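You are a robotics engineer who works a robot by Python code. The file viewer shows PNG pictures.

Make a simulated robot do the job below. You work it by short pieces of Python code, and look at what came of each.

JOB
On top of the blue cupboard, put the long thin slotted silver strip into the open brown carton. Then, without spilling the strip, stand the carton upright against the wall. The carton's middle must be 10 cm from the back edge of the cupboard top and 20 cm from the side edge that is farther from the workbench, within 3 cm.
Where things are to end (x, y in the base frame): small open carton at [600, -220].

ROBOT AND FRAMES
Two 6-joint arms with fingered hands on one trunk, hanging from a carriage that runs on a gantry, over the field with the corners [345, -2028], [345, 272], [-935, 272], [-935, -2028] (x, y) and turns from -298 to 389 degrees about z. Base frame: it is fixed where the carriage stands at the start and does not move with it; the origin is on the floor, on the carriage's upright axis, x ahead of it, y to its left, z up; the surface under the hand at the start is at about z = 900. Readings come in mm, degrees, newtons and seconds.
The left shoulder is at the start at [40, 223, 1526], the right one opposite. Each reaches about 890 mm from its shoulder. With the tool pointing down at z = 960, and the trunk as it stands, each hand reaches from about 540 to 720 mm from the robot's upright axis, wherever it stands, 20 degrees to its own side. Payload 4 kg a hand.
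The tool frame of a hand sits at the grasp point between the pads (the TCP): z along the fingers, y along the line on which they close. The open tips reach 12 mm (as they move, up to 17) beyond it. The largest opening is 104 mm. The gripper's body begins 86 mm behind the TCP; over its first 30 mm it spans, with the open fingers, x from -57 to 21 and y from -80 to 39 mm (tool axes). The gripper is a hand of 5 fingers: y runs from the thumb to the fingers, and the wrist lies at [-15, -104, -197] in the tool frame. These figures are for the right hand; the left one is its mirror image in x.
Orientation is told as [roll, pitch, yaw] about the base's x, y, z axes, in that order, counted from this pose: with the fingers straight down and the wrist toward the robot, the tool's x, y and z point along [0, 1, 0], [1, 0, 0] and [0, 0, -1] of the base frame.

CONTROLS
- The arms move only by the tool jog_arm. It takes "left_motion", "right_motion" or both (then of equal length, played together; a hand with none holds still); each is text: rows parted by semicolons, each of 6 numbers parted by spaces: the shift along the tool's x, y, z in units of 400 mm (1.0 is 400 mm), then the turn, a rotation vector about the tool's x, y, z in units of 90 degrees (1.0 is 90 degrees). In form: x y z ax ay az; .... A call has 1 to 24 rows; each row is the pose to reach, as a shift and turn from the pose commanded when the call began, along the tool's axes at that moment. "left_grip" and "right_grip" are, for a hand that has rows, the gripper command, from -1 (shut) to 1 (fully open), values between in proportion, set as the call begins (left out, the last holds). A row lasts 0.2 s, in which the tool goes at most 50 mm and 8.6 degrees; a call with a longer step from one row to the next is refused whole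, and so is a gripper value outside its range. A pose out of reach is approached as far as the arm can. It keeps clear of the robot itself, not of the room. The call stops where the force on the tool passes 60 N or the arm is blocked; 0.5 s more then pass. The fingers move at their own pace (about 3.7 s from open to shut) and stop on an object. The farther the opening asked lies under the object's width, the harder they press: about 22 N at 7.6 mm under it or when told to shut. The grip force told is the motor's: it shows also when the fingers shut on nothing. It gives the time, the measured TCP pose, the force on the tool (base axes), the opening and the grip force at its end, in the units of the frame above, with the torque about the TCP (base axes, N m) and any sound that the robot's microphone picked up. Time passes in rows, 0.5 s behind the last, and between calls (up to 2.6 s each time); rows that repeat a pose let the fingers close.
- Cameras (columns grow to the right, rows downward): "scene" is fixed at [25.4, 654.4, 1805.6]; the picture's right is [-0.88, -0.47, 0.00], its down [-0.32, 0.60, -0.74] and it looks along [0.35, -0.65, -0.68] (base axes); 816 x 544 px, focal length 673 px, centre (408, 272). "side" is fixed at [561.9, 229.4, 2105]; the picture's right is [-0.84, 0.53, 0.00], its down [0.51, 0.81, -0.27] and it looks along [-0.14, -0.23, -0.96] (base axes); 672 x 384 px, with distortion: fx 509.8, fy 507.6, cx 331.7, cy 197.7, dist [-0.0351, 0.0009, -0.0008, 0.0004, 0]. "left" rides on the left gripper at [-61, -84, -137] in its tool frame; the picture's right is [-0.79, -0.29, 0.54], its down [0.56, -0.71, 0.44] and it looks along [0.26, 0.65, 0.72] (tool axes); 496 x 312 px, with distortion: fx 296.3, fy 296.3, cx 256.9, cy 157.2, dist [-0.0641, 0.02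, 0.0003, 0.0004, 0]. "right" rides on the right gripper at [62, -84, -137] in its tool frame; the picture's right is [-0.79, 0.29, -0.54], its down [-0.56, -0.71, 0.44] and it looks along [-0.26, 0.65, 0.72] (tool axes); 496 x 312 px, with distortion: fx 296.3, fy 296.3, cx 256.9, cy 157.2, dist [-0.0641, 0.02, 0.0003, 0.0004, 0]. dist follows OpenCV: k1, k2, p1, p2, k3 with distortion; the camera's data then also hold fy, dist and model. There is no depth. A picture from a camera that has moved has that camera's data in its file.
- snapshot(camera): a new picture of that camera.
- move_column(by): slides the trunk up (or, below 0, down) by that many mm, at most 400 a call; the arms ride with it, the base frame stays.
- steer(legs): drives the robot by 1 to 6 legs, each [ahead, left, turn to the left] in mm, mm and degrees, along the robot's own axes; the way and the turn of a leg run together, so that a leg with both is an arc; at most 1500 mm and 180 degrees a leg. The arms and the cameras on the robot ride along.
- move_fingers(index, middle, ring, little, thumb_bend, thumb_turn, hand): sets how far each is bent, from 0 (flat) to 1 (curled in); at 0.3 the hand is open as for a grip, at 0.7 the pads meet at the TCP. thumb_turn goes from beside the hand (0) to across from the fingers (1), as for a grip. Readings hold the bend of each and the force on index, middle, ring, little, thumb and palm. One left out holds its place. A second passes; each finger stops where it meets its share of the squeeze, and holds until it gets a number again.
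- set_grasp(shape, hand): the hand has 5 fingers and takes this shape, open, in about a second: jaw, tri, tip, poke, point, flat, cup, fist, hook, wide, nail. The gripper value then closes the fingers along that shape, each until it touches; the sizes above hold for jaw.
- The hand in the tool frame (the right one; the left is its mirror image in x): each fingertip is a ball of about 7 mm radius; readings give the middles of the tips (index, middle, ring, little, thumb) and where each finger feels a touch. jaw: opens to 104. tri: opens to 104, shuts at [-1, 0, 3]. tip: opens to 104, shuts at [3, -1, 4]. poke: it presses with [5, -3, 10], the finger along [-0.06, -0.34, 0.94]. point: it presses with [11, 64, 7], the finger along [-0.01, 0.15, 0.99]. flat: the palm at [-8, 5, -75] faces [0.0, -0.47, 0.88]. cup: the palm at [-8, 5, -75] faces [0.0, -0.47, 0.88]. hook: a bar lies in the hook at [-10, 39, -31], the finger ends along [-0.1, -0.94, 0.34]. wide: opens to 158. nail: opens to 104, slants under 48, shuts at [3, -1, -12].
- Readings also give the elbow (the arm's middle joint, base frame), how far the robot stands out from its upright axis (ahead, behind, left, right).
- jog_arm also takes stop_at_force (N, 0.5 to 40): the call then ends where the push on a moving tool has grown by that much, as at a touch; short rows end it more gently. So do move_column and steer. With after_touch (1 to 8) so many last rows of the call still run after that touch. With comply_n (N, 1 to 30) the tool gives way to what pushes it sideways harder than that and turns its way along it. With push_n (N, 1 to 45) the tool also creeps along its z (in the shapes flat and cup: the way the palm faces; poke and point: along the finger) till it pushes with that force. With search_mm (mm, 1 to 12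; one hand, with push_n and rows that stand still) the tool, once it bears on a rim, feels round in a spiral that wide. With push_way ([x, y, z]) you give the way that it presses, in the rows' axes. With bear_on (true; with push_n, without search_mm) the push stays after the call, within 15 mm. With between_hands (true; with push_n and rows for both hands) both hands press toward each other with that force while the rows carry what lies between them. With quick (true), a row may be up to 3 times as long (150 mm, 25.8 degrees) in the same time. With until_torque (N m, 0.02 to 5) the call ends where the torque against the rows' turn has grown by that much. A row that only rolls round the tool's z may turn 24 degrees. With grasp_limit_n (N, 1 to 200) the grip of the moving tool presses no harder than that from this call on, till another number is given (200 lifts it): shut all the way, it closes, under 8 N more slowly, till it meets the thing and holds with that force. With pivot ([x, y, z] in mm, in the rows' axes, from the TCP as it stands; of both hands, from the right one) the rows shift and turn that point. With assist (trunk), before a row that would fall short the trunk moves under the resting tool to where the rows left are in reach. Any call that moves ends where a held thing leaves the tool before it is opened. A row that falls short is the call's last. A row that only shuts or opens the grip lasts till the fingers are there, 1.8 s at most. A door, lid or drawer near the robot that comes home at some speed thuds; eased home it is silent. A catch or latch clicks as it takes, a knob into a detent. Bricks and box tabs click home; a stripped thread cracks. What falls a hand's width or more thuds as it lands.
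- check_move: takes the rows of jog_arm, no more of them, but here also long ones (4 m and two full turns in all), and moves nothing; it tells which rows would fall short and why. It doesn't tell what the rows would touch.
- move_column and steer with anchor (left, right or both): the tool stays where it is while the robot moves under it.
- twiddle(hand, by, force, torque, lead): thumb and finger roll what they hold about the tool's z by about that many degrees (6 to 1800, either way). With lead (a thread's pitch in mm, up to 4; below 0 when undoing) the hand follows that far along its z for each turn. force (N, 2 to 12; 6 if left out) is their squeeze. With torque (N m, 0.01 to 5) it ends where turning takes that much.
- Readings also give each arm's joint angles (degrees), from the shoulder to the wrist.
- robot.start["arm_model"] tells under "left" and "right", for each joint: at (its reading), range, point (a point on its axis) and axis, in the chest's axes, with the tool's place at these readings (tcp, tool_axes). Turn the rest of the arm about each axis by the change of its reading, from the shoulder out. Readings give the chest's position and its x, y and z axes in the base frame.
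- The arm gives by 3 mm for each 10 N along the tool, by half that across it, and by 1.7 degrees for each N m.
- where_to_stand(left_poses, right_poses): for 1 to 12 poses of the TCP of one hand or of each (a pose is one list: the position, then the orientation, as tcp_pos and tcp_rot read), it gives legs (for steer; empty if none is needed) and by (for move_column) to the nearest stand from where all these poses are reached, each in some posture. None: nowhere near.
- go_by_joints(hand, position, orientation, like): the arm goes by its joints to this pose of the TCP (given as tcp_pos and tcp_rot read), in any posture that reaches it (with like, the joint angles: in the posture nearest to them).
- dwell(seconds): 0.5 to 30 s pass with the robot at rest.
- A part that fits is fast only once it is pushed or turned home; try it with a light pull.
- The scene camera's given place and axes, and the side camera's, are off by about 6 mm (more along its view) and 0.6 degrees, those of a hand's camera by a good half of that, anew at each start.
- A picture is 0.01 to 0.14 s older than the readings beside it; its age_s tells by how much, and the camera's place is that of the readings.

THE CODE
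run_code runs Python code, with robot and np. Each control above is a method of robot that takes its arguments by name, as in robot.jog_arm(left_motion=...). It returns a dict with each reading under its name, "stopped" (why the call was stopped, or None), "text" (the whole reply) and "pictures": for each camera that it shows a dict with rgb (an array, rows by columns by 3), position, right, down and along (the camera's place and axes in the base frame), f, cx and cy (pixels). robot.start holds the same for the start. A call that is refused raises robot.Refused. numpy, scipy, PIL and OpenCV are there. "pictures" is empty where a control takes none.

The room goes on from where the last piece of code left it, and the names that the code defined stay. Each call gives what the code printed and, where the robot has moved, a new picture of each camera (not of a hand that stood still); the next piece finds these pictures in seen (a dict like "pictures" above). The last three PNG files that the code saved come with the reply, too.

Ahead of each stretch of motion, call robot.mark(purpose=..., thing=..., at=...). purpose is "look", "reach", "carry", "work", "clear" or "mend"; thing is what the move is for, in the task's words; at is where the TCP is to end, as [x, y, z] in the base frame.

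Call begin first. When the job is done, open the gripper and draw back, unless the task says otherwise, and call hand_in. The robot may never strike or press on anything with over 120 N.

Request:
begin()

```text
The code runs in /workdir/runs/start0.
time: 0.0
left_tcp_pos: [351.4, 455.0, 981.3]
left_tcp_rot: [-0.1, 0.0, -0.1]
left_force: [-0.3, 0.2, -0.2]
left_moment: [0.01, 0.03, -0.01]
left_opening: 103.7
left_finger_force: 0.1
left_shape: jaw
left_bend: [0.3, 0.3, 0.3, 0.3, 0.3, 0.98]
left_finger forces: [0.0, 0.0, 0.0, 0.1, 0.0, 0.1]
left_fingertips: [[-10.8, 57.8, 3.0], [10.3, 59.8, 4.3], [30.9, 59.6, -1.1], [55.1, 55.3, -17.8], [-0.1, -59.0, 2.2]]
left_joint angles: [-27.4, 39.5, 0.0, 104.6, 26.6, -37.9, 15.1]
left_elbow: [-54.5, 441.9, 1279.4]
right_tcp_pos: [545.6, -253.0, 1251.4]
right_tcp_rot: [0.0, 0.0, 0.1]
right_force: [-0.4, -0.2, -0.8]
right_moment: [0.0, 0.01, 0.01]
right_opening: 103.6
right_finger_force: 0.0
right_shape: jaw
right_bend: [0.3, 0.3, 0.3, 0.3, 0.3, 0.98]
right_finger forces: [0.0, 0.0, 0.0, 0.1, 0.0, 0.1]
right_fingertips: [[11.1, 57.6, 2.8], [-9.4, 58.8, 4.8], [-30.5, 59.2, 0.4], [-55.2, 54.1, -18.5], [0.3, -59.6, 1.6]]
right_joint angles: [26.7, 23.3, 0.0, 109.3, -156.9, 97.5, -172.4]
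right_elbow: [212.5, -358.5, 1261.5]
trunk travel left (down, up): [-699.0, 101.0]
robot x, y, heading: [-0.3, 0.1, 0.2]
stands out: [622.0, 122.0, 519.0, 425.0]
chest position: [0.5, 0.9, 1525.9]
chest axes: [[1.0, 0.0, 0.0], [0.0, 1.0, 0.0], [0.0, 0.0, 1.0]]
at 0 s; pictures: scene, right, left, side
```

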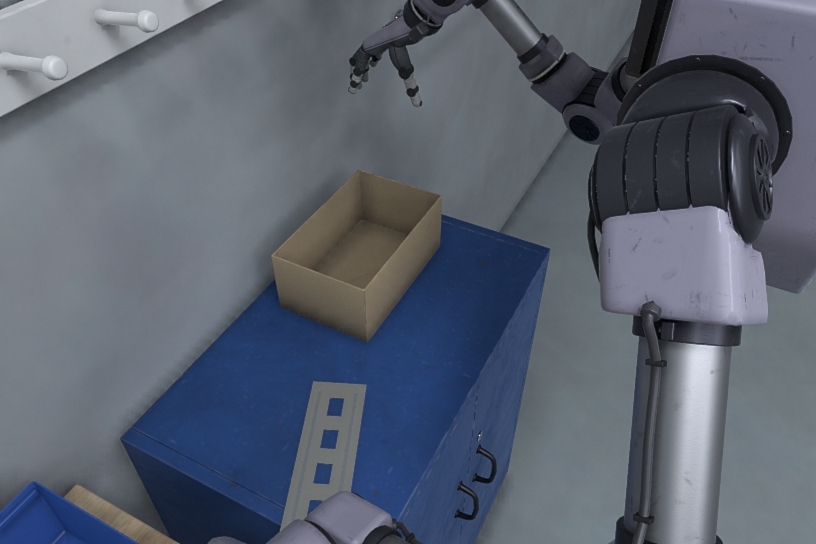

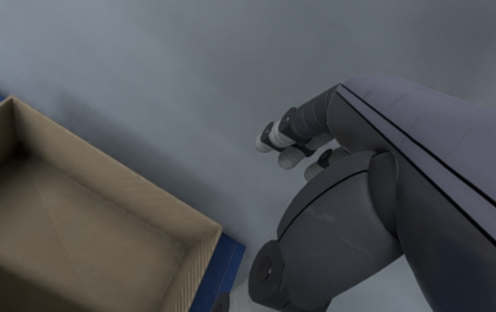

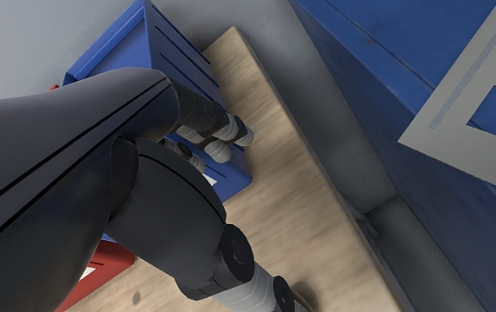

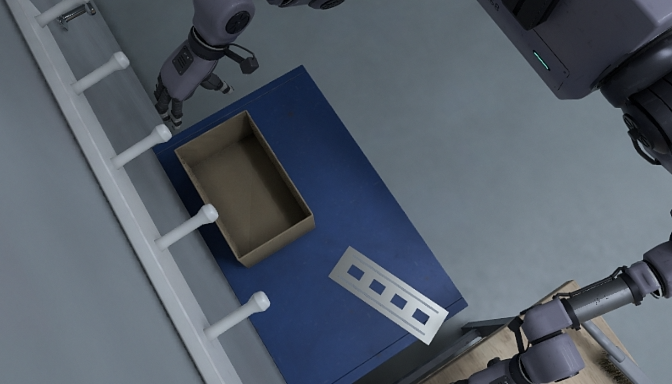

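```python
import numpy as np, cv2, os
from PIL import Image
S=robot.start
print([k for k in S.keys()])
P=S['pictures']
for k,v in P.items():
    print(k,{a:(b if a!='rgb' else b.shape) for a,b in v.items()})
print(S['arm_model'])
def save(img,name,scale=2,box=None):
    im=Image.fromarray(np.asarray(img).astype(np.uint8))
    if box: im=im.crop(box)
    im=im.resize((int(im.width*scale),int(im.height*scale)),Image.BICUBIC)
    im.save(name)
save(P['scene']['rgb'],'scene0.png',2)
save(P['side']['rgb'],'side0.png',2.5)
save(P['left']['rgb'],'left0.png',3)
print(os.getcwd())
```

```text
['stopped', 'text', 'time', 'left_tcp_pos', 'left_tcp_rot', 'left_force', 'left_moment', 'left_opening', 'left_finger_force', 'left_shape', 'left_bend', 'left_finger forces', 'left_fingertips', 'left_joint angles', 'left_elbow', 'right_tcp_pos', 'right_tcp_rot', 'right_force', 'right_moment', 'right_opening', 'right_finger_force', 'right_shape', 'right_bend', 'right_finger forces', 'right_fingertips', 'right_joint angles', 'right_elbow', 'trunk travel left (down, up)', 'robot x, y, heading', 'stands out', 'chest position', 'chest axes', 'pictures', 'arm_model']
scene {'position': array([  25.4,  654.4, 1805.6]), 'right': array([-0.8801, -0.4749,  0.    ]), 'down': array([-0.3218,  0.5963, -0.7355]), 'along': array([ 0.3492, -0.6472, -0.6776]), 'f': 672.6, 'cx': 408.0, 'cy': 272.0, 'age_s': 0.11, 'rgb': (544, 816, 3)}
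right {'position': array([ 461.6, -191.2, 1387.8]), 'right': array([ 0.2884, -0.7889,  0.5426]), 'down': array([-0.7059, -0.5581, -0.436 ]), 'along': array([ 0.6469, -0.2573, -0.7179]), 'f': 296.3, 'cx': 256.9, 'cy': 157.2, 'fy': 296.3, 'dist': array([-0.0641,  0.02  ,  0.0003,  0.0004,  0.    ]), 'model': 'radial', 'age_s': 0.026, 'rgb': (312, 496, 3)}
left {'position': array([ 267.3,  394.9, 1117.4]), 'right': array([-0.2883, -0.7885, -0.5432]), 'down': array([-0.7058,  0.5584, -0.436 ]), 'along': array([ 0.6472,  0.2576, -0.7175]), 'f': 296.3, 'cx': 256.9, 'cy': 157.2, 'fy': 296.3, 'dist': array([-0.0641,  0.02  ,  0.0003,  0.0004,  0.    ]), 'model': 'radial', 'age_s': 0.037, 'rgb': (312, 496, 3)}
side {'position': array([ 561.9,  229.4, 2105. ]), 'right': array([-0.845 ,  0.5348,  0.    ]), 'down': array([ 0.5148,  0.8134, -0.2707]), 'along': array([-0.1448, -0.2288, -0.9627]), 'f': 509.8, 'cx': 331.7, 'cy': 197.7, 'fy': 507.6, 'dist': array([-0.0351,  0.0009, -0.0008,  0.0004,  0.    ]), 'model': 'radial', 'age_s': 0.064, 'rgb': (384, 672, 3)}
{'left': {'at': [-27.41, 39.48, 0.0, 104.57, 26.56, -37.93, 15.07], 'range': [[-66.0, 170.0], [-23.0, 147.0], [0.0, 0.0], [2.0, 144.0], [-164.0, 164.0], [-115.0, 115.0], [-172.0, 172.0]], 'point': [[40.0, 152.4, 0.0], [40.0, 223.0, 0.0], [3.3, 288.6, -70.7], [-55.4, 441.8, -249.7], [34.7, 444.6, -300.3], [246.9, 471.4, -347.9], [280.0, 471.4, -391.8]], 'axis': [[0.0, -1.0, 0.0], [0.8878, 0.0, -0.4603], [0.0, 0.0, 0.0], [-0.2926, -0.7719, -0.5644], [-0.9486, 0.1599, 0.2732], [-0.2078, -0.9656, -0.1564], [-0.6015, 0.0, 0.7989]], 'slides': [False, False, False, False, False, False, False], 'tcp': [351.3, 456.4, -545.2], 'tool_axes': [[0.0001, 1.0, 0.0001], [1.0, -0.0001, -0.0004], [-0.0004, 0.0001, -1.0]]}, 'right': {'at': [26.73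, 23.33, 0.0, 109.31, -156.86, 97.46, -172.38], 'range': [[-66.0, 170.0], [-23.0, 147.0], [0.0, 0.0], [2.0, 144.0], [-164.0, 164.0], [-115.0, 115.0], [-172.0, 172.0]], 'point': [[40.0, -152.3, 0.0], [40.0, -223.0, 0.0], [82.6, -263.9, -84.7], [209.1, -359.3, -268.6], [299.7, -357.6, -218.8], [441.5, -268.1, -77.7], [474.6, -268.1, -121.6]], 'axis': [[0.0, -1.0, 0.0], [-0.8932, 0.0, -0.4497], [0.0, 0.0, 0.0], [-0.1781, -0.9183, 0.3537], [0.7064, 0.1309, 0.6956], [-0.1055, 0.9912, -0.0795], [0.6023, 0.0001, -0.7983]], 'slides': [False, False, False, False, False, False, False], 'tcp': [546.0, -253.1, -274.8], 'tool_axes': [[0.0003, 1.0, 0.0004], [1.0, -0.0003, 0.0006], [0.0006, 0.0004, -1.0]]}}
/workdir/runs/start0
at 0 s; pictures: scene0.png, side0.png, left0.png
```

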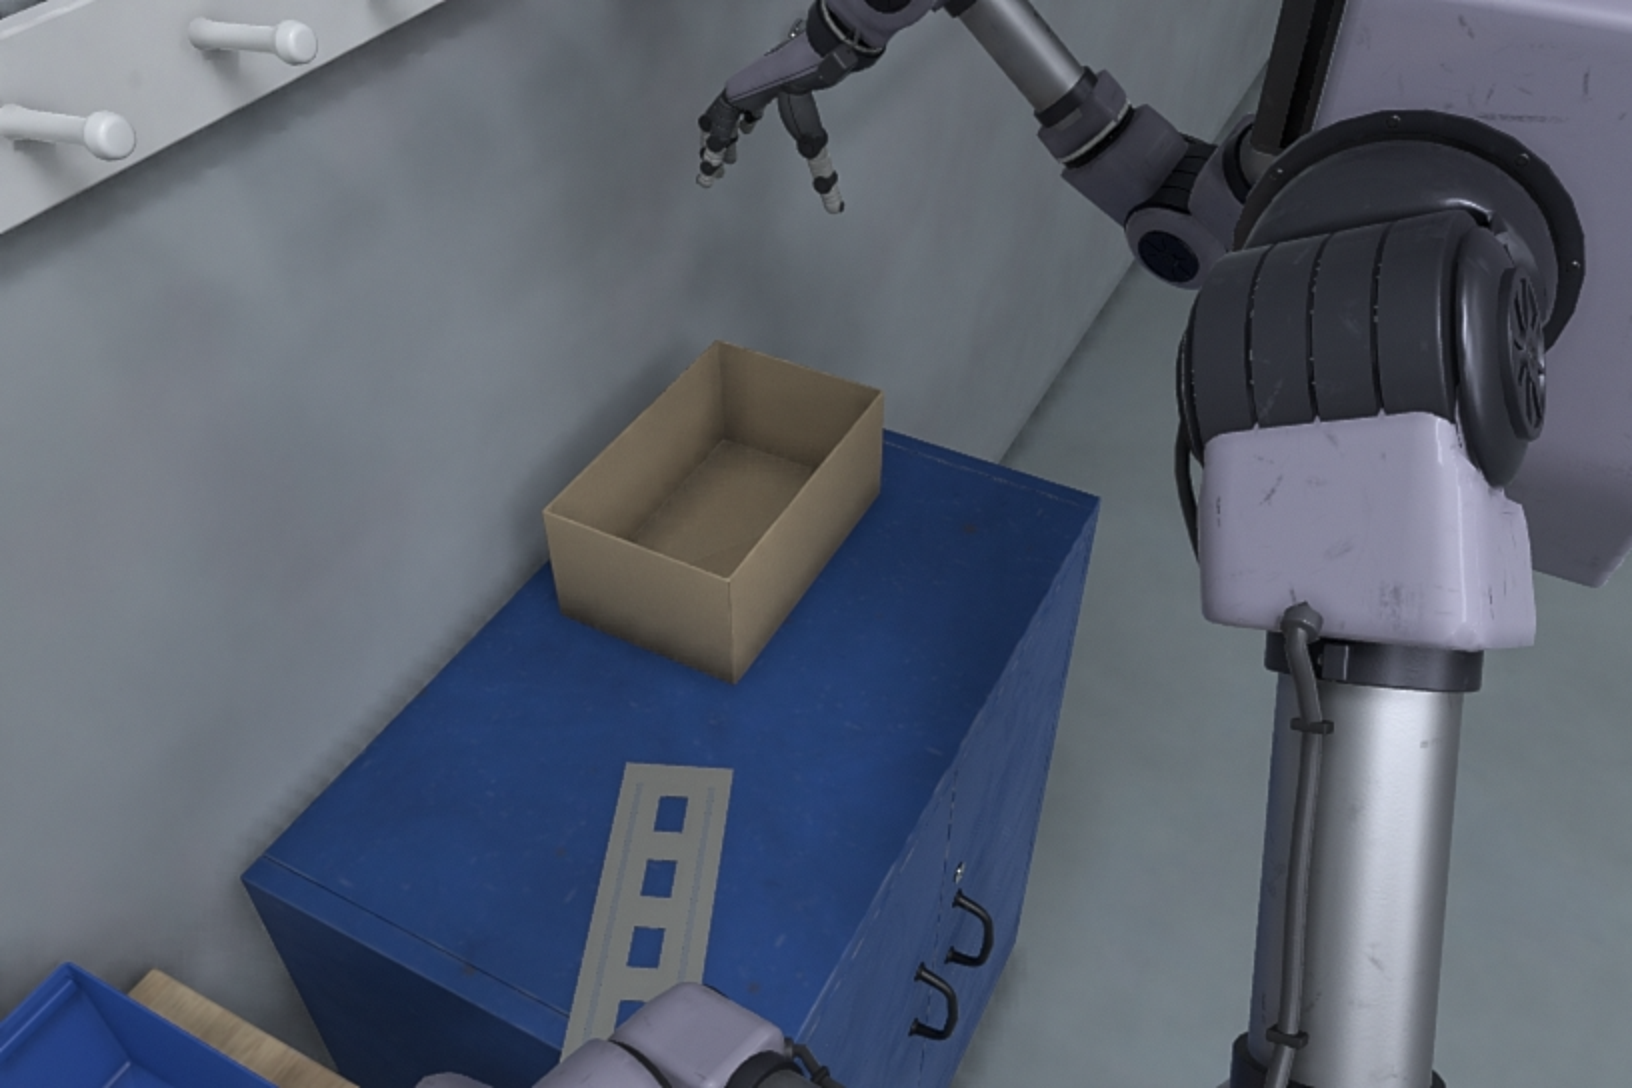

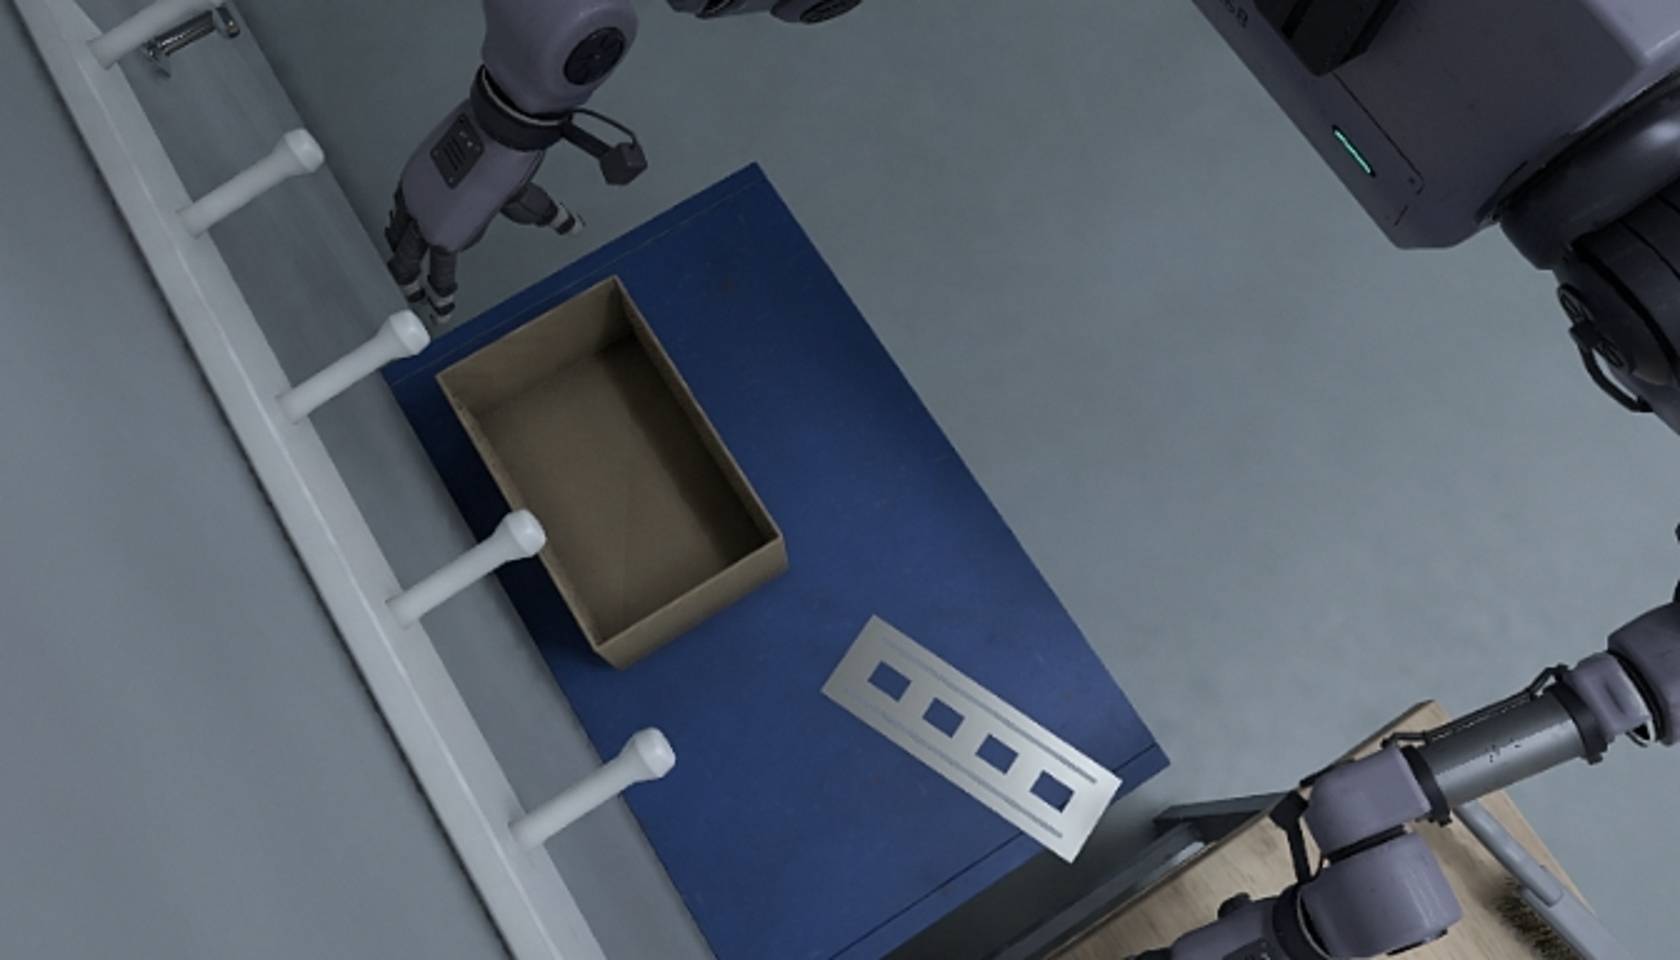

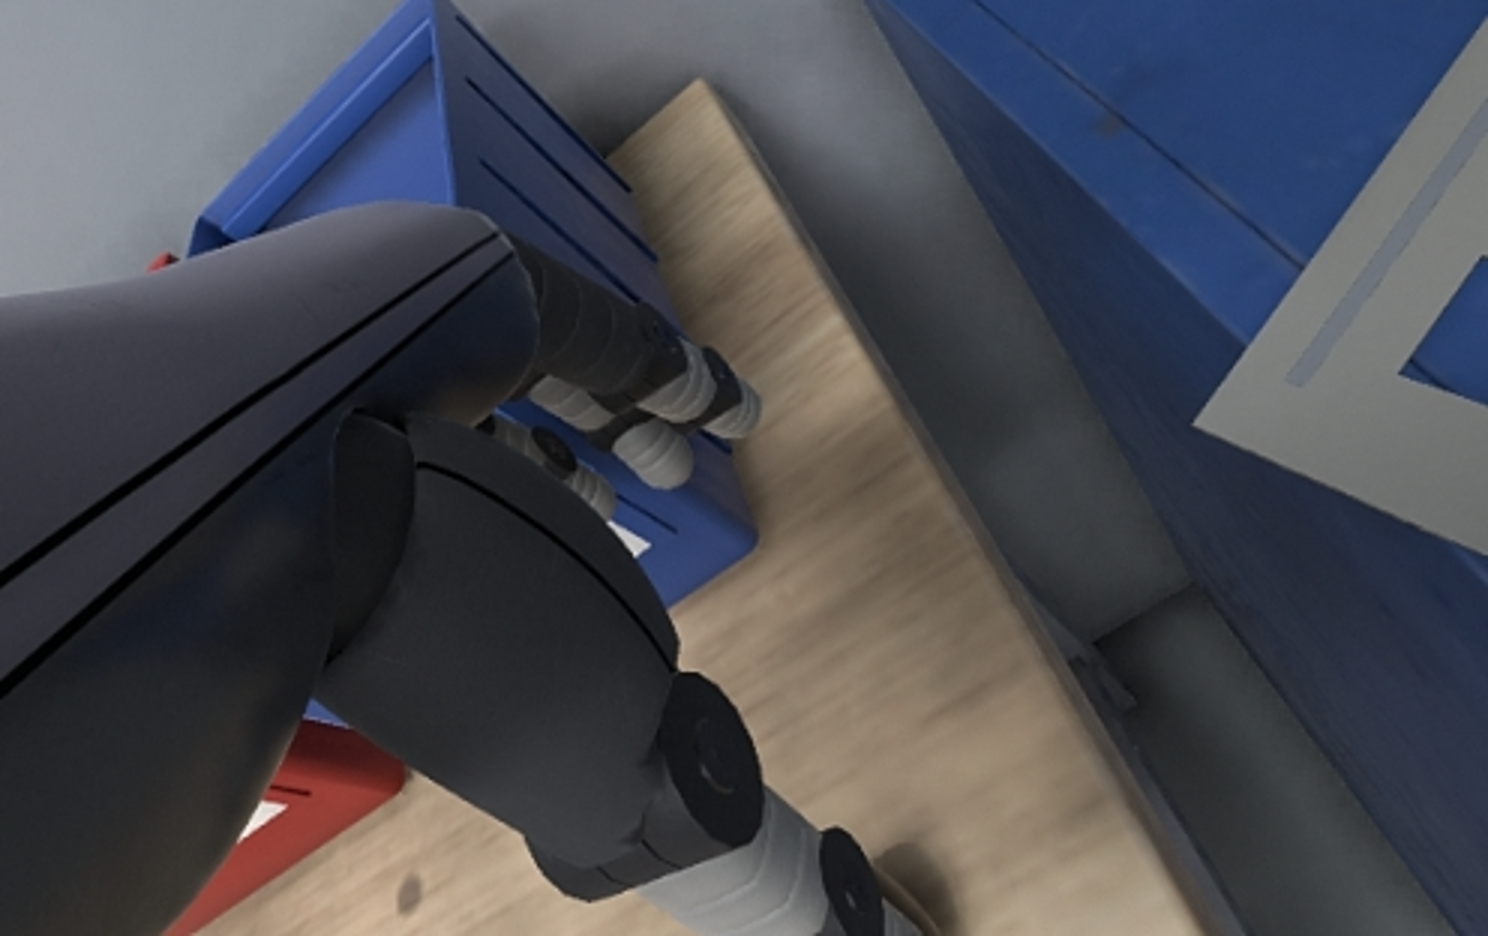

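```python
from scipy.spatial.transform import Rotation as Rot
def Kd(c):
    K=np.array([[c['f'],0,c['cx']],[0,c.get('fy',c['f']),c['cy']],[0,0,1.]])
    d=np.array(c.get('dist',np.zeros(5)),float)
    return K,d
def ray(c,uv):
    K,d=Kd(c)
    p=cv2.undistortPoints(np.array([[uv]],float),K,d)[0,0]
    r=p[0]*np.array(c['right'])+p[1]*np.array(c['down'])+np.array(c['along'])
    return np.array(c['position'],float),r/np.linalg.norm(r)
def proj(c,X):
    K,d=Kd(c)
    X=np.atleast_2d(np.array(X,float))-np.array(c['position'])
    Q=np.stack([X@c['right'],X@c['down'],X@c['along']],1)
    uv,_=cv2.projectPoints(Q,np.zeros(3),np.zeros(3),K,d)
    return uv[:,0]
def onz(c,uv,z):
    o,r=ray(c,uv); return o+r*(z-o[2])/r[2]
def tri(obs):
    A=np.zeros((3,3));b=np.zeros(3);rs=[]
    for c,uv in obs:
        o,r=ray(c,uv);M=np.eye(3)-np.outer(r,r);A+=M;b+=M@o;rs.append((o,M))
    X=np.linalg.solve(A,b)
    return X.round(1),[round(float(np.linalg.norm(M@(X-o))),1) for o,M in rs]
sc,sd,cl,cr=P['scene'],P['side'],P['left'],P['right']
def u(p,s): return ((p[0]+.5)/s-.5,(p[1]+.5)/s-.5)
pts={
'rim back-right':((718,341),(437,377)),
'rim front-right':((883,391),(616,276)),
'rim front-left':((730,579),(782,538)),
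'rim back-left':((544,512),(597,652)),
'bot front-left':((735,684),(788,567)),
'bot back-left':((560,611),(619,671)),
'cup front-right':((1100,497),(756,162)),
'strip far back':((626,763),(821,690)),
'strip far front':((733,769),(875,615)),
}
for k,(a,b) in pts.items():
    print(k,tri([(sc,u(a,2)),(sd,u(b,2.5))]))
print('strip near back',tri([(cl,u((1194,425),3)),(sd,u((1072,862),2.5))]))
print('rim BR w/ right',tri([(cr,(222,229)),(sc,u((718,341),2)),(sd,u((437,377),2.5))]))
print('rim BL w/ right',tri([(cr,(12,96)),(sc,u((544,512),2)),(sd,u((597,652),2.5))]))
for z in (900,):
    for n,p in dict(FL=(1170,764),FR=(756,162),BR=(383,372),s1=(821,690),s2=(875,615),s3=(1123,781),s4=(1072,862),back=(718,958)).items(): print(n,onz(sd,u(p,2.5),z).round(1))
    for n,p in dict(BL=(241,878),FR=(1100,497),s1=(626,763),s2=(733,769)).items(): print('sc',n,onz(sc,u(p,2),z).round(1))
save(sc['rgb'],'a.png',5,(250,150,470,360))
save(sd['rgb'],'b.png',6,(310,230,490,370))
save(cr['rgb'],'c.png',3)
```

```text
rim back-right (array([ 644.1, -297.2, 1044.2]), [6.7, 6.7])
rim front-right (array([ 460.4, -296.6, 1046.6]), [6.0, 6.0])
rim front-left (array([ 460.1,  -10.1, 1040.3]), [4.0, 4.0])
rim back-left (array([ 644.6,   -8. , 1038.4]), [5.8, 5.8])
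bot front-left (array([459.1, -10. , 912.8]), [6.1, 6.1])
bot back-left (array([645.8,  -8.2, 916.1]), [6.9, 6.9])
cup front-right (array([ 259.9, -395.1,  921. ]), [5.8, 5.8])
strip far back (array([495.1, 106.5, 910.4]), [6.4, 6.4])
strip far front (array([413.2,  72.5, 913. ]), [4.6, 4.6])
strip near back (array([383.9, 358.5, 911.2]), [3.7, 3.7])
rim BR w/ right (array([ 644.2, -306.7, 1034. ]), [7.8, 11.4, 3.9])
rim BL w/ right (array([ 645.4,  -11.6, 1031.3]), [3.8, 8.0, 4.6])
FL [253.1 332.9 900. ]
FR [ 249.7 -411.   900. ]
BR [ 694.4 -409.5  900. ]
s1 [490.4 100.5 900. ]
s2 [408.4  67.3 900. ]
s3 [299.2 322.  900. ]
s4 [381.  356.2 900. ]
back [696.8 254.9 900. ]
sc BL [705.6 342.5 900. ]
sc FR [ 268.7 -413.4  900. ]
sc s1 [504.4 105.5 900. ]
sc s2 [421.6  68.  900. ]
at 0 s; pictures: a.png, b.png, c.png
```

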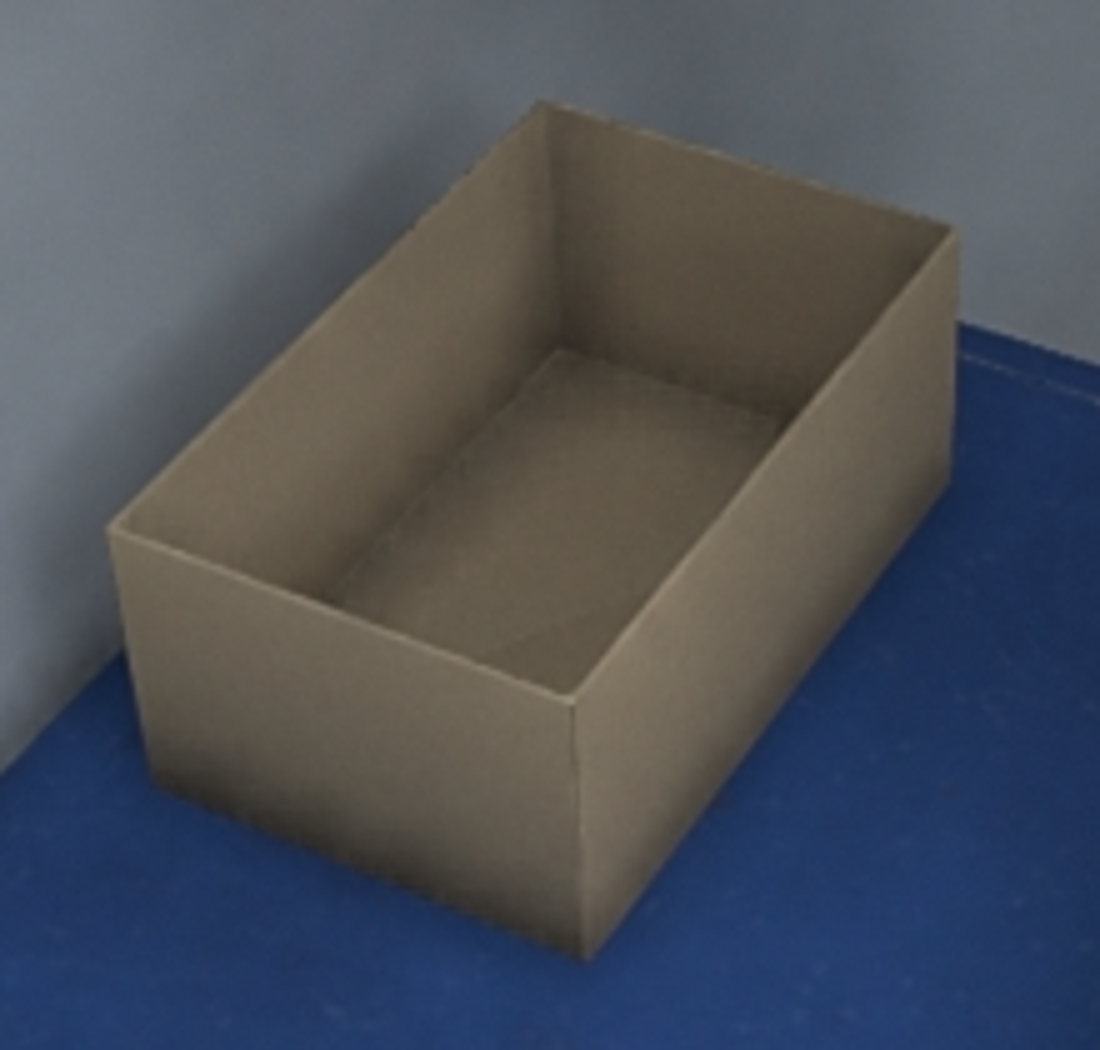

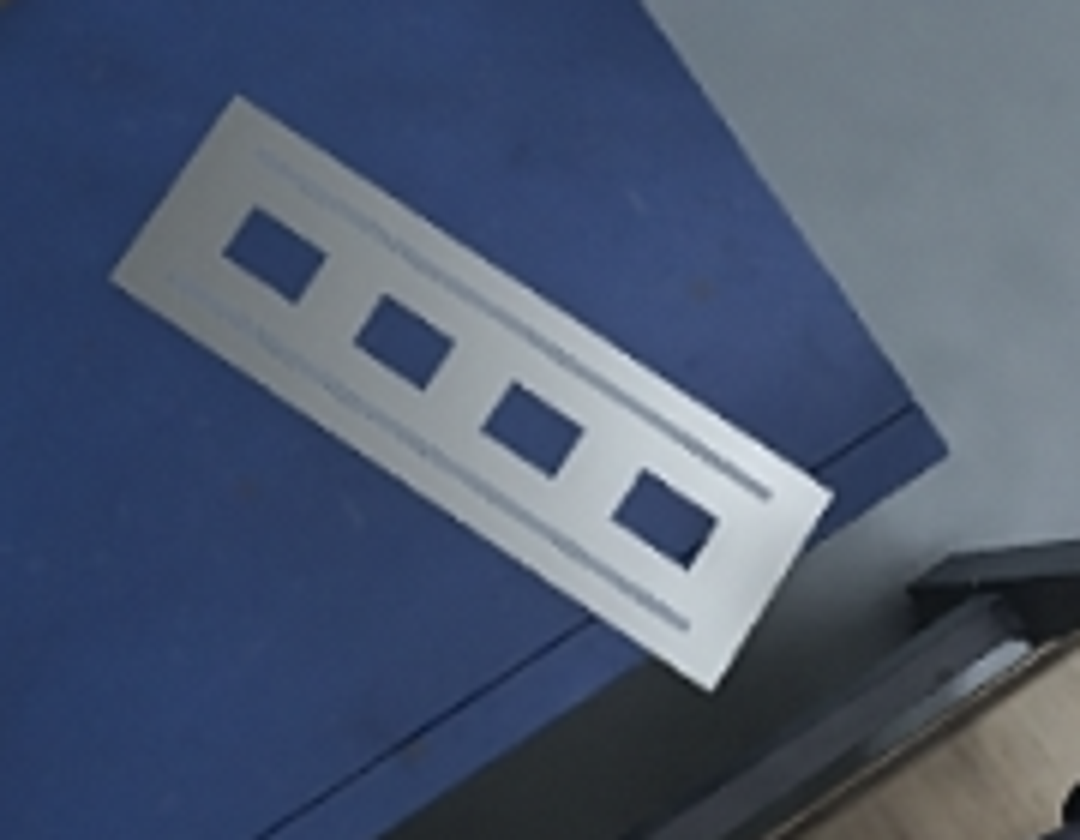

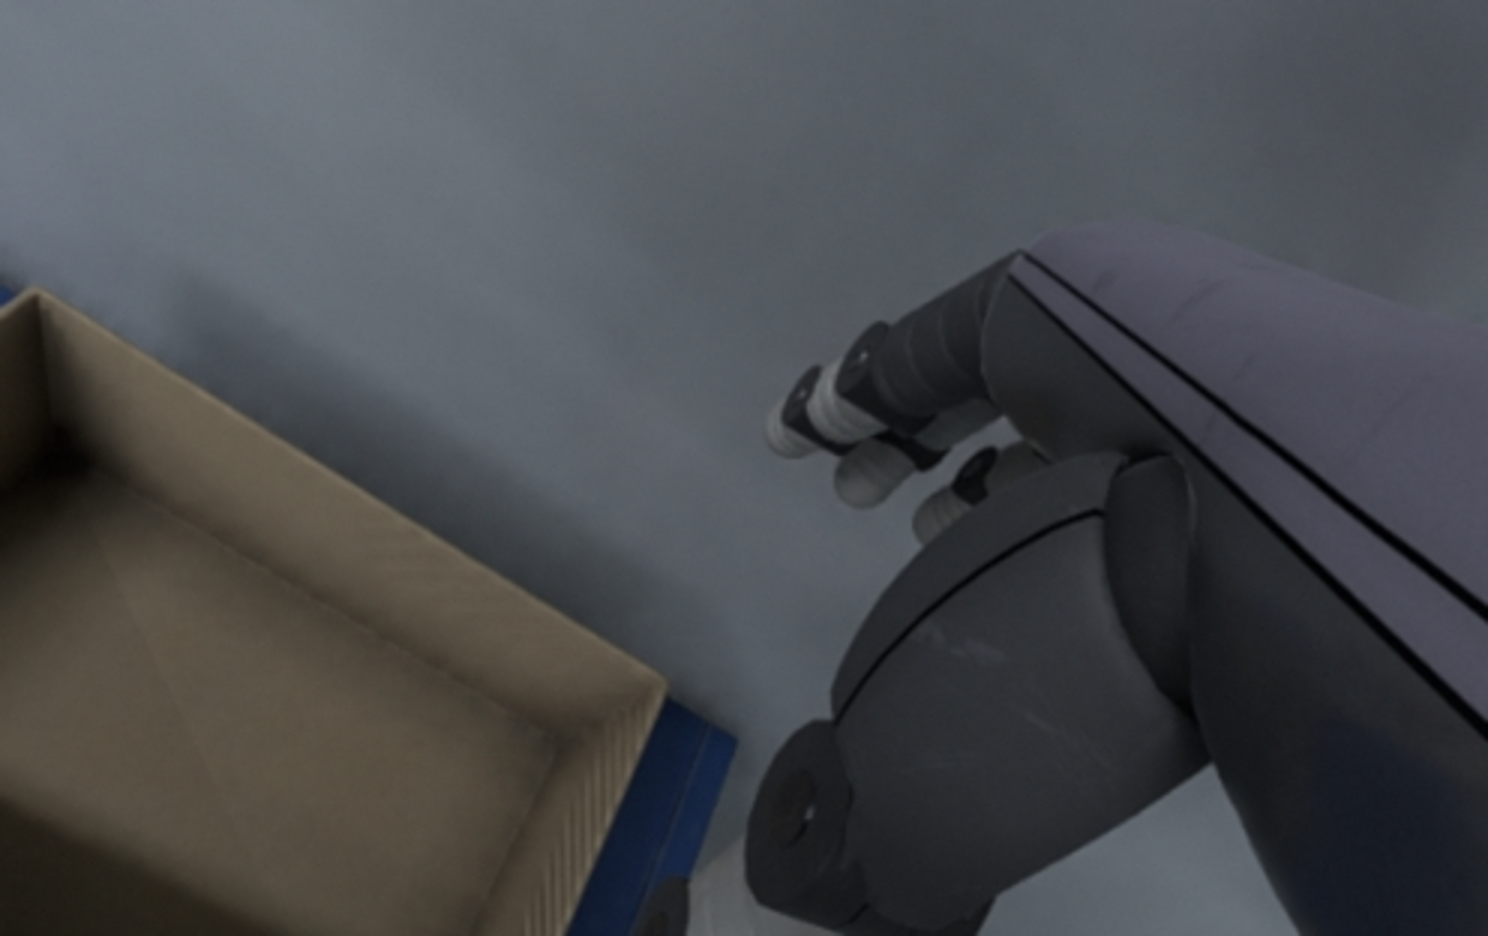

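```python
def avg(cam,n=5):
    ims=[];c=None
    for i in range(n):
        r=robot.snapshot(camera=cam); c=r['pictures'][cam]; ims.append(c['rgb'].astype(float))
    c=dict(c); c['rgb']=np.mean(ims,0); return c
A={k:avg(k) for k in ('scene','side','left','right')}
def enh(img,g=0.7): return 255*(np.clip(img,0,255)/255.)**g
save(enh(A['scene']['rgb']),'a.png',6,(250,360,420,544))
save(enh(A['side']['rgb']),'b.png',6,(140,60,330,280))
save(enh(A['left']['rgb']),'c.png',7,(370,0,496,200))
```

```text
at 0 s; pictures: a.png, b.png, c.png
```

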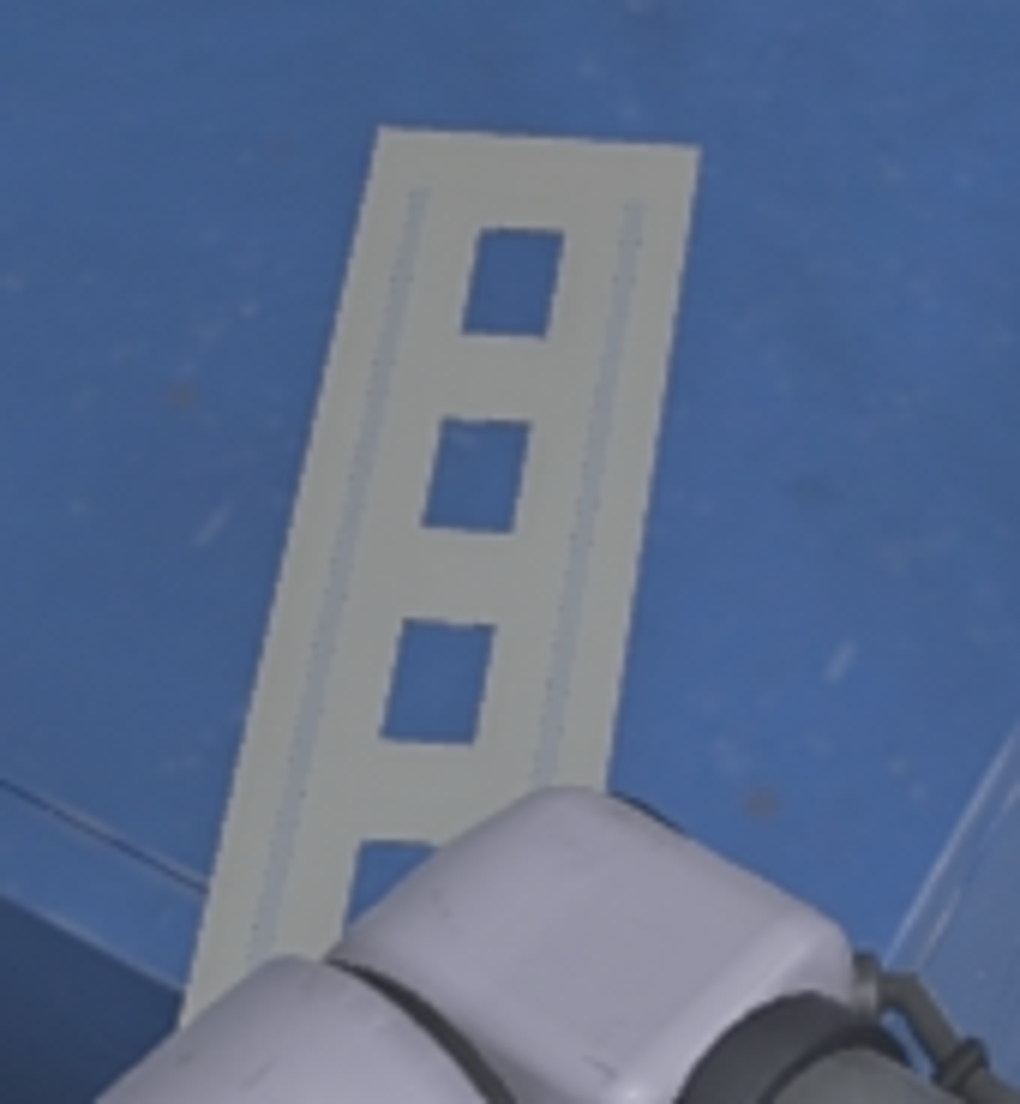

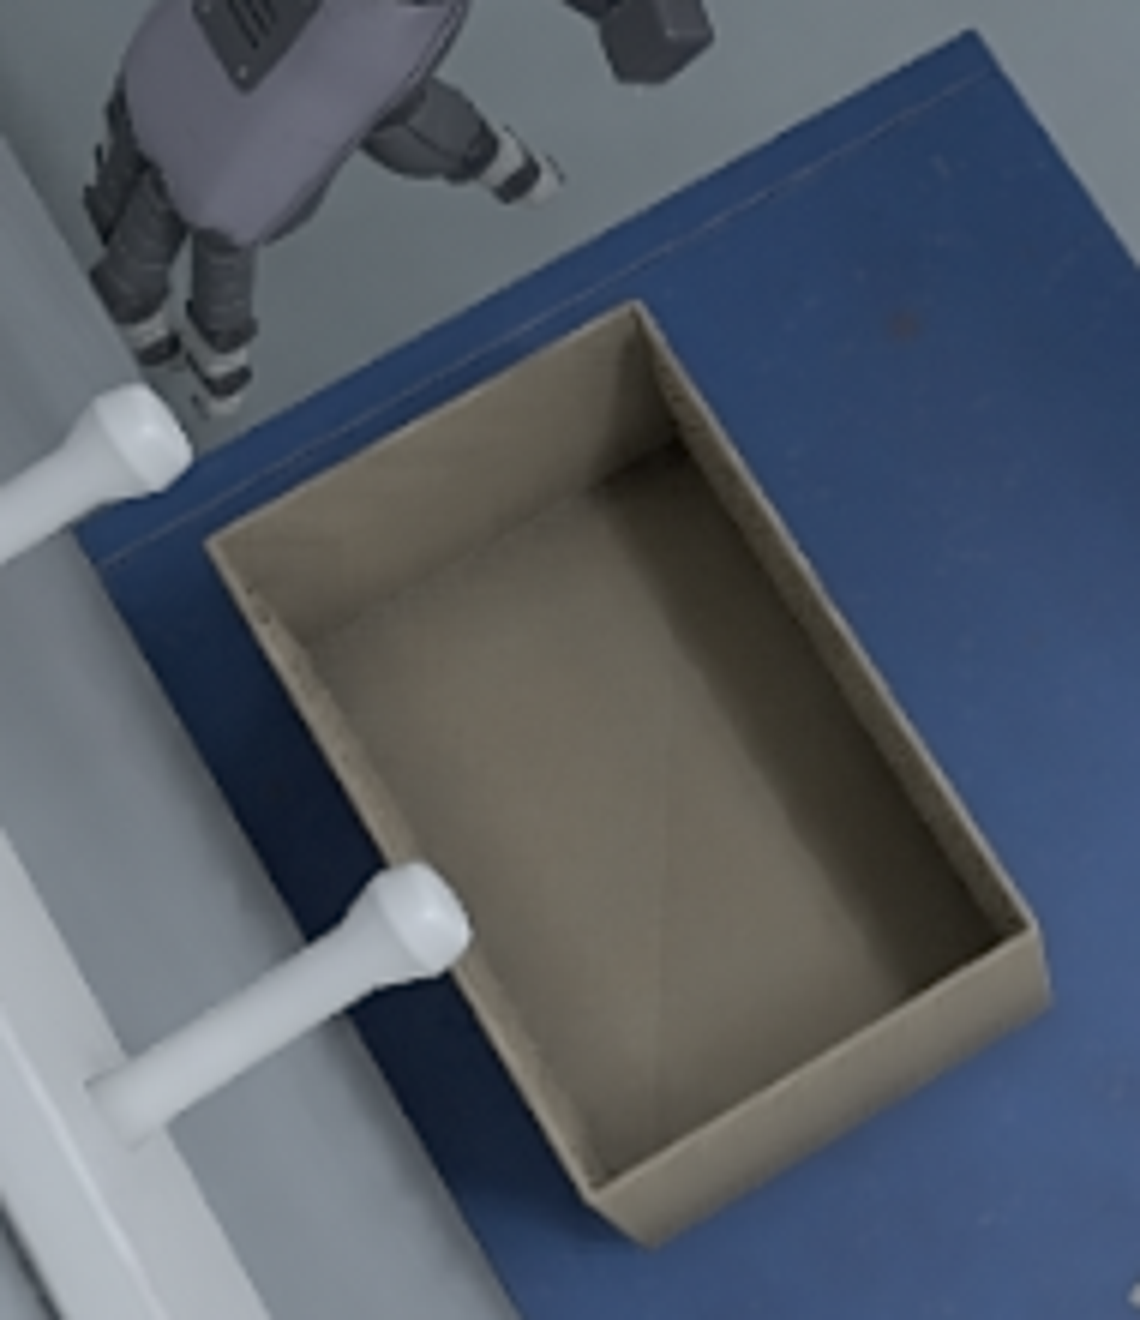

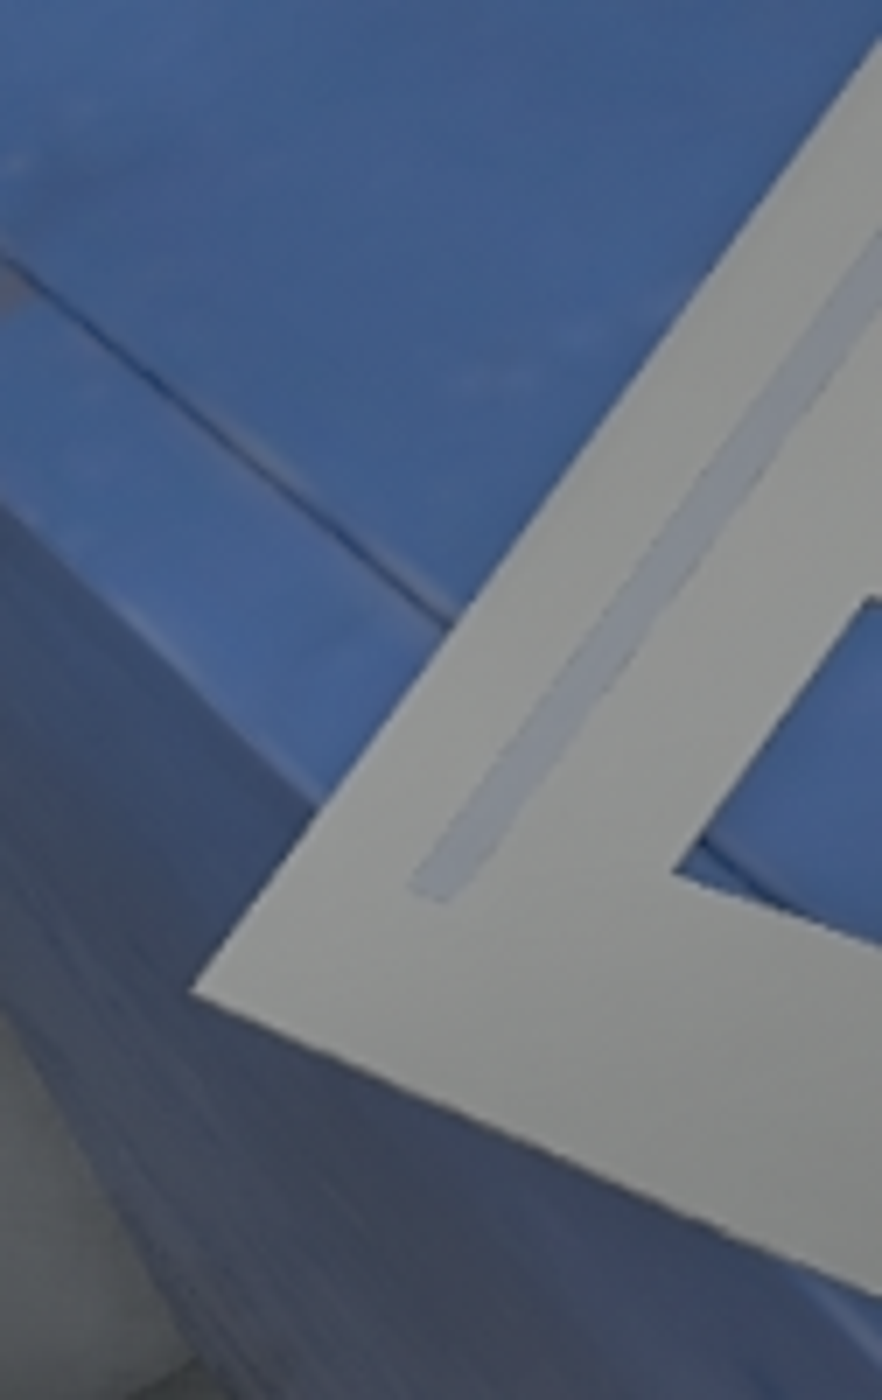

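```python
from scipy.optimize import least_squares
from scipy.ndimage import map_coordinates, gaussian_filter
R0=np.array([[0,1,0],[1,0,0],[0,0,-1.]]).T
def RM(rpy): return Rot.from_euler('xyz',rpy,degrees=True).as_matrix()@R0
def RPY(R): return Rot.from_matrix(R@R0.T).as_euler('xyz',degrees=True)
def corr(c,e):
    # e: 3 mm in cam axes, 3 deg in cam axes
    M=np.stack([c['right'],c['down'],c['along']],1).astype(float)
    U,_,Vt=np.linalg.svd(M);M=U@Vt
    M2=M@Rot.from_rotvec(np.radians(e[3:6])).as_matrix()
    d=dict(c);d['position']=np.array(c['position'])+M@e[:3];d['right'],d['down'],d['along']=M2.T
    return d
def z(p,s,o): return ((p[0]+.5)/s-.5+o[0],(p[1]+.5)/s-.5+o[1])
names=['bx','by','byaw','bL','bW','bH','sx','sy','syaw','sL','sW','hL','hW','hp','x0','x1','y0','y1','zt']
init=dict(bx=552,by=-160,byaw=0,bL=292,bW=187,bH=128,sx=398,sy=214,syaw=23.2,sL=278,sW=88,hL=33,hW=25,hp=55,x0=255,x1=700,y0=-415,y1=338,zt=900)
def box(m,a,b,h,ins=0):
    t=np.radians(m['byaw']);ex=np.array([np.cos(t),np.sin(t),0]);ey=np.array([-np.sin(t),np.cos(t),0])
    return np.array([m['bx'],m['by'],m['zt']+h*m['bH']])+ex*a*(m['bW']/2-ins)+ey*b*(m['bL']/2-ins)
def sp(m,a,b):
    t=np.radians(m['syaw']);ex=np.array([np.cos(t),np.sin(t),0]);ey=np.array([-np.sin(t),np.cos(t),0])
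    return np.array([m['sx'],m['sy'],m['zt']+1])+ex*a+ey*b
def scn(m,a,b): return sp(m,a*m['sW']/2,b*m['sL']/2)
def hc(m,i,a,b): return sp(m,a*m['hW']/2,(i-1.5)*m['hp']+b*m['hL']/2)
def cup(m,a,b,zz=None): return np.array([m['x1'] if a>0 else m['x0'],m['y1'] if b>0 else m['y0'],m['zt'] if zz is None else zz])
obs=[]
def O(cam,uv,f,s=0.7): obs.append((cam,np.array(uv,float),f,s))
o=(250,150)
for p,a in [((543,99),(1,-1,1)),((961,227),(-1,-1,1)),((573,706),(-1,1,1)),((107,526),(1,1,1)),((588,962),(-1,1,0)),((150,781),(1,1,0)),((951,484),(-1,-1,0))]:
    O('scene',z(p,5,o),lambda m,a=a:box(m,*a))
o=(140,60)
for p,a in [((205,543),(1,-1,1)),((638,298),(-1,-1,1)),((1036,929),(-1,1,1)),((590,1200),(1,1,1)),((1052,1000),(-1,1,0)),((647,1251),(1,1,0))]:
    O('side',z(p,6,o),lambda m,a=a:box(m,*a))
O('side',z((973,28),6,o),lambda m:cup(m,-1,-1))
o=(310,230)
for p,a in [((108,277),(1,-1)),((238,94),(-1,-1)),((835,494),(-1,1)),((712,693),(1,1))]:
    O('side',z(p,6,o),lambda m,a=a:scn(m,*a))
O('side',z((949,453),6,o),lambda m:cup(m,-1,1))
for p,a in [((221,254),(0,1,-1)),((257,205),(0,-1,-1)),((328,256),(0,-1,1)),((296,305),(0,1,1)),((611,519),(3,1,-1)),((644,468),(3,-1,-1)),((720,519),(3,-1,1)),((689,571),(3,1,1))]:
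    O('side',z(p,6,o),lambda m,a=a:hc(m,*a))
o=(250,360)
for p,a in [((379,125),(1,-1)),((701,147),(-1,-1))]: O('scene',z(p,6,o),lambda m,a=a:scn(m,*a))
for p,a in [((481,227),(0,1,-1)),((566,231),(0,-1,-1)),((548,338),(0,-1,1)),((460,333),(0,1,1)),((404,618),(2,1,-1)),((497,625),(2,-1,-1)),((474,746),(2,-1,1)),((380,739),(2,1,1))]:
    O('scene',z(p,6,o),lambda m,a=a:hc(m,*a))
O('scene',u((241,878),2),lambda m:cup(m,1,1),1);O('scene',u((1100,497),2),lambda m:cup(m,-1,-1),1)
o=(370,0)
O('left',z((189,991),7,o),lambda m:scn(m,1,1));O('left',z((671,873),7,o),lambda m:hc(m,3,1,1));O('left',z((867,594),7,o),lambda m:hc(m,3,1,-1))
O('right',u((37,287),3),lambda m:box(m,1,1,1));O('right',u((670,684),3),lambda m:box(m,1,-1,1));O('right',u((739,739),3),lambda m:cup(m,1,-1))
def tipw(r,h,i): return np.array(r[h+'_tcp_pos'])+RM(r[h+'_tcp_rot'])@np.array(r[h+'_fingertips'][i])
cams=['scene','side','left','right']
def unpack(x):
    m=dict(zip(names,x[:len(names)]));E={c:x[len(names)+6*i:len(names)+6*i+6] for i,c in enumerate(cams)};return m,E
def prior(m,E):
    r=[]
    for c in cams:
        k=1 if c in('scene','side') else .55
        r+=list(E[c]/(k*np.array([4,4,7,.4,.4,.4])))
    r.append((m['zt']-900)/3)
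    return r
def res(x):
    m,E=unpack(x);C={c:corr(A[c],E[c]) for c in cams};r=[]
    for cam,uv,f,s in obs: r+=list((proj(C[cam],f(m))[0]-uv)/s)
    return np.array(r+prior(m,E))
x0=np.array([init[n] for n in names]+[0]*24,float)
sol=least_squares(res,x0);m,E=unpack(sol.x)
cov=np.linalg.inv(sol.jac.T@sol.jac)
print({n:(round(m[n],1),round(float(np.sqrt(cov[i,i])),1)) for i,n in enumerate(names)});print({c:E[c].round(2) for c in cams});print(np.abs(sol.fun).max(),sol.fun.std())
C={c:corr(A[c],E[c]) for c in cams}
def overlay(c,pts3,name,scale,boxx=None,lines=(),g=0.7,rad=None):
    img=enh(c['rgb'],g);o=(0,0) if boxx is None else boxx[:2]
    im=Image.fromarray(img.astype(np.uint8))
    if boxx: im=im.crop(boxx)
    im=np.array(im.resize((int(im.width*scale),int(im.height*scale)),Image.BICUBIC))
    f=lambda X:((proj(c,X)-o+.5)*scale-.5)
    for X in pts3:
        p=f(X)[0];rr=3
        if rad: rr=int(rad*c['f']/((np.array(X)-c['position'])@c['along'])*scale)
        cv2.circle(im,(int(round(p[0])),int(round(p[1]))),rr,(255,0,0),1)
    for a,b in lines:
        q=f(np.linspace(a,b,20))
        cv2.polylines(im,[np.round(q).astype(np.int32)],False,(0,255,0),1)
    Image.fromarray(im).save(name)
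tips=[tipw(S,'right',i) for i in range(5)]
overlay(C['scene'],tips,'a.png',8,(335,30,445,120),rad=7)
overlay(C['side'],tips,'b.png',8,(145,50,255,140),rad=7)
overlay(C['left'],[tipw(S,'left',i) for i in range(5)],'c.png',3,rad=7)
```

```text
{'bx': (np.float64(551.4), 2.3), 'by': (np.float64(-162.2), 2.3), 'byaw': (np.float64(-0.2), 0.2), 'bL': (np.float64(296.1), 1.5), 'bW': (np.float64(188.1), 1.1), 'bH': (np.float64(128.3), 1.3), 'sx': (np.float64(398.4), 2.1), 'sy': (np.float64(214.0), 1.9), 'syaw': (np.float64(23.2), 0.2), 'sL': (np.float64(279.1), 1.5), 'sW': (np.float64(90.3), 1.0), 'hL': (np.float64(34.9), 0.5), 'hW': (np.float64(23.7), 0.6), 'hp': (np.float64(60.3), 0.3), 'x0': (np.float64(254.4), 2.5), 'x1': (np.float64(700.3), 3.0), 'y0': (np.float64(-409.6), 3.3), 'y1': (np.float64(336.2), 2.3), 'zt': (np.float64(903.1), 2.3)}
{'scene': array([-1.94, -0.86,  0.76, -0.16,  0.58,  0.51]), 'side': array([ 0.27,  0.07, -5.34, -0.14, -0.07, -0.06]), 'left': array([ 2.68,  2.32, -2.14, -0.08,  0.11,  0.11]), 'right': array([-0.15, -1.82,  4.62,  0.08, -0.02,  0.08])}
1.4532332287081955 0.46558932600487224
at 0 s; pictures: a.png, b.png, c.png
```

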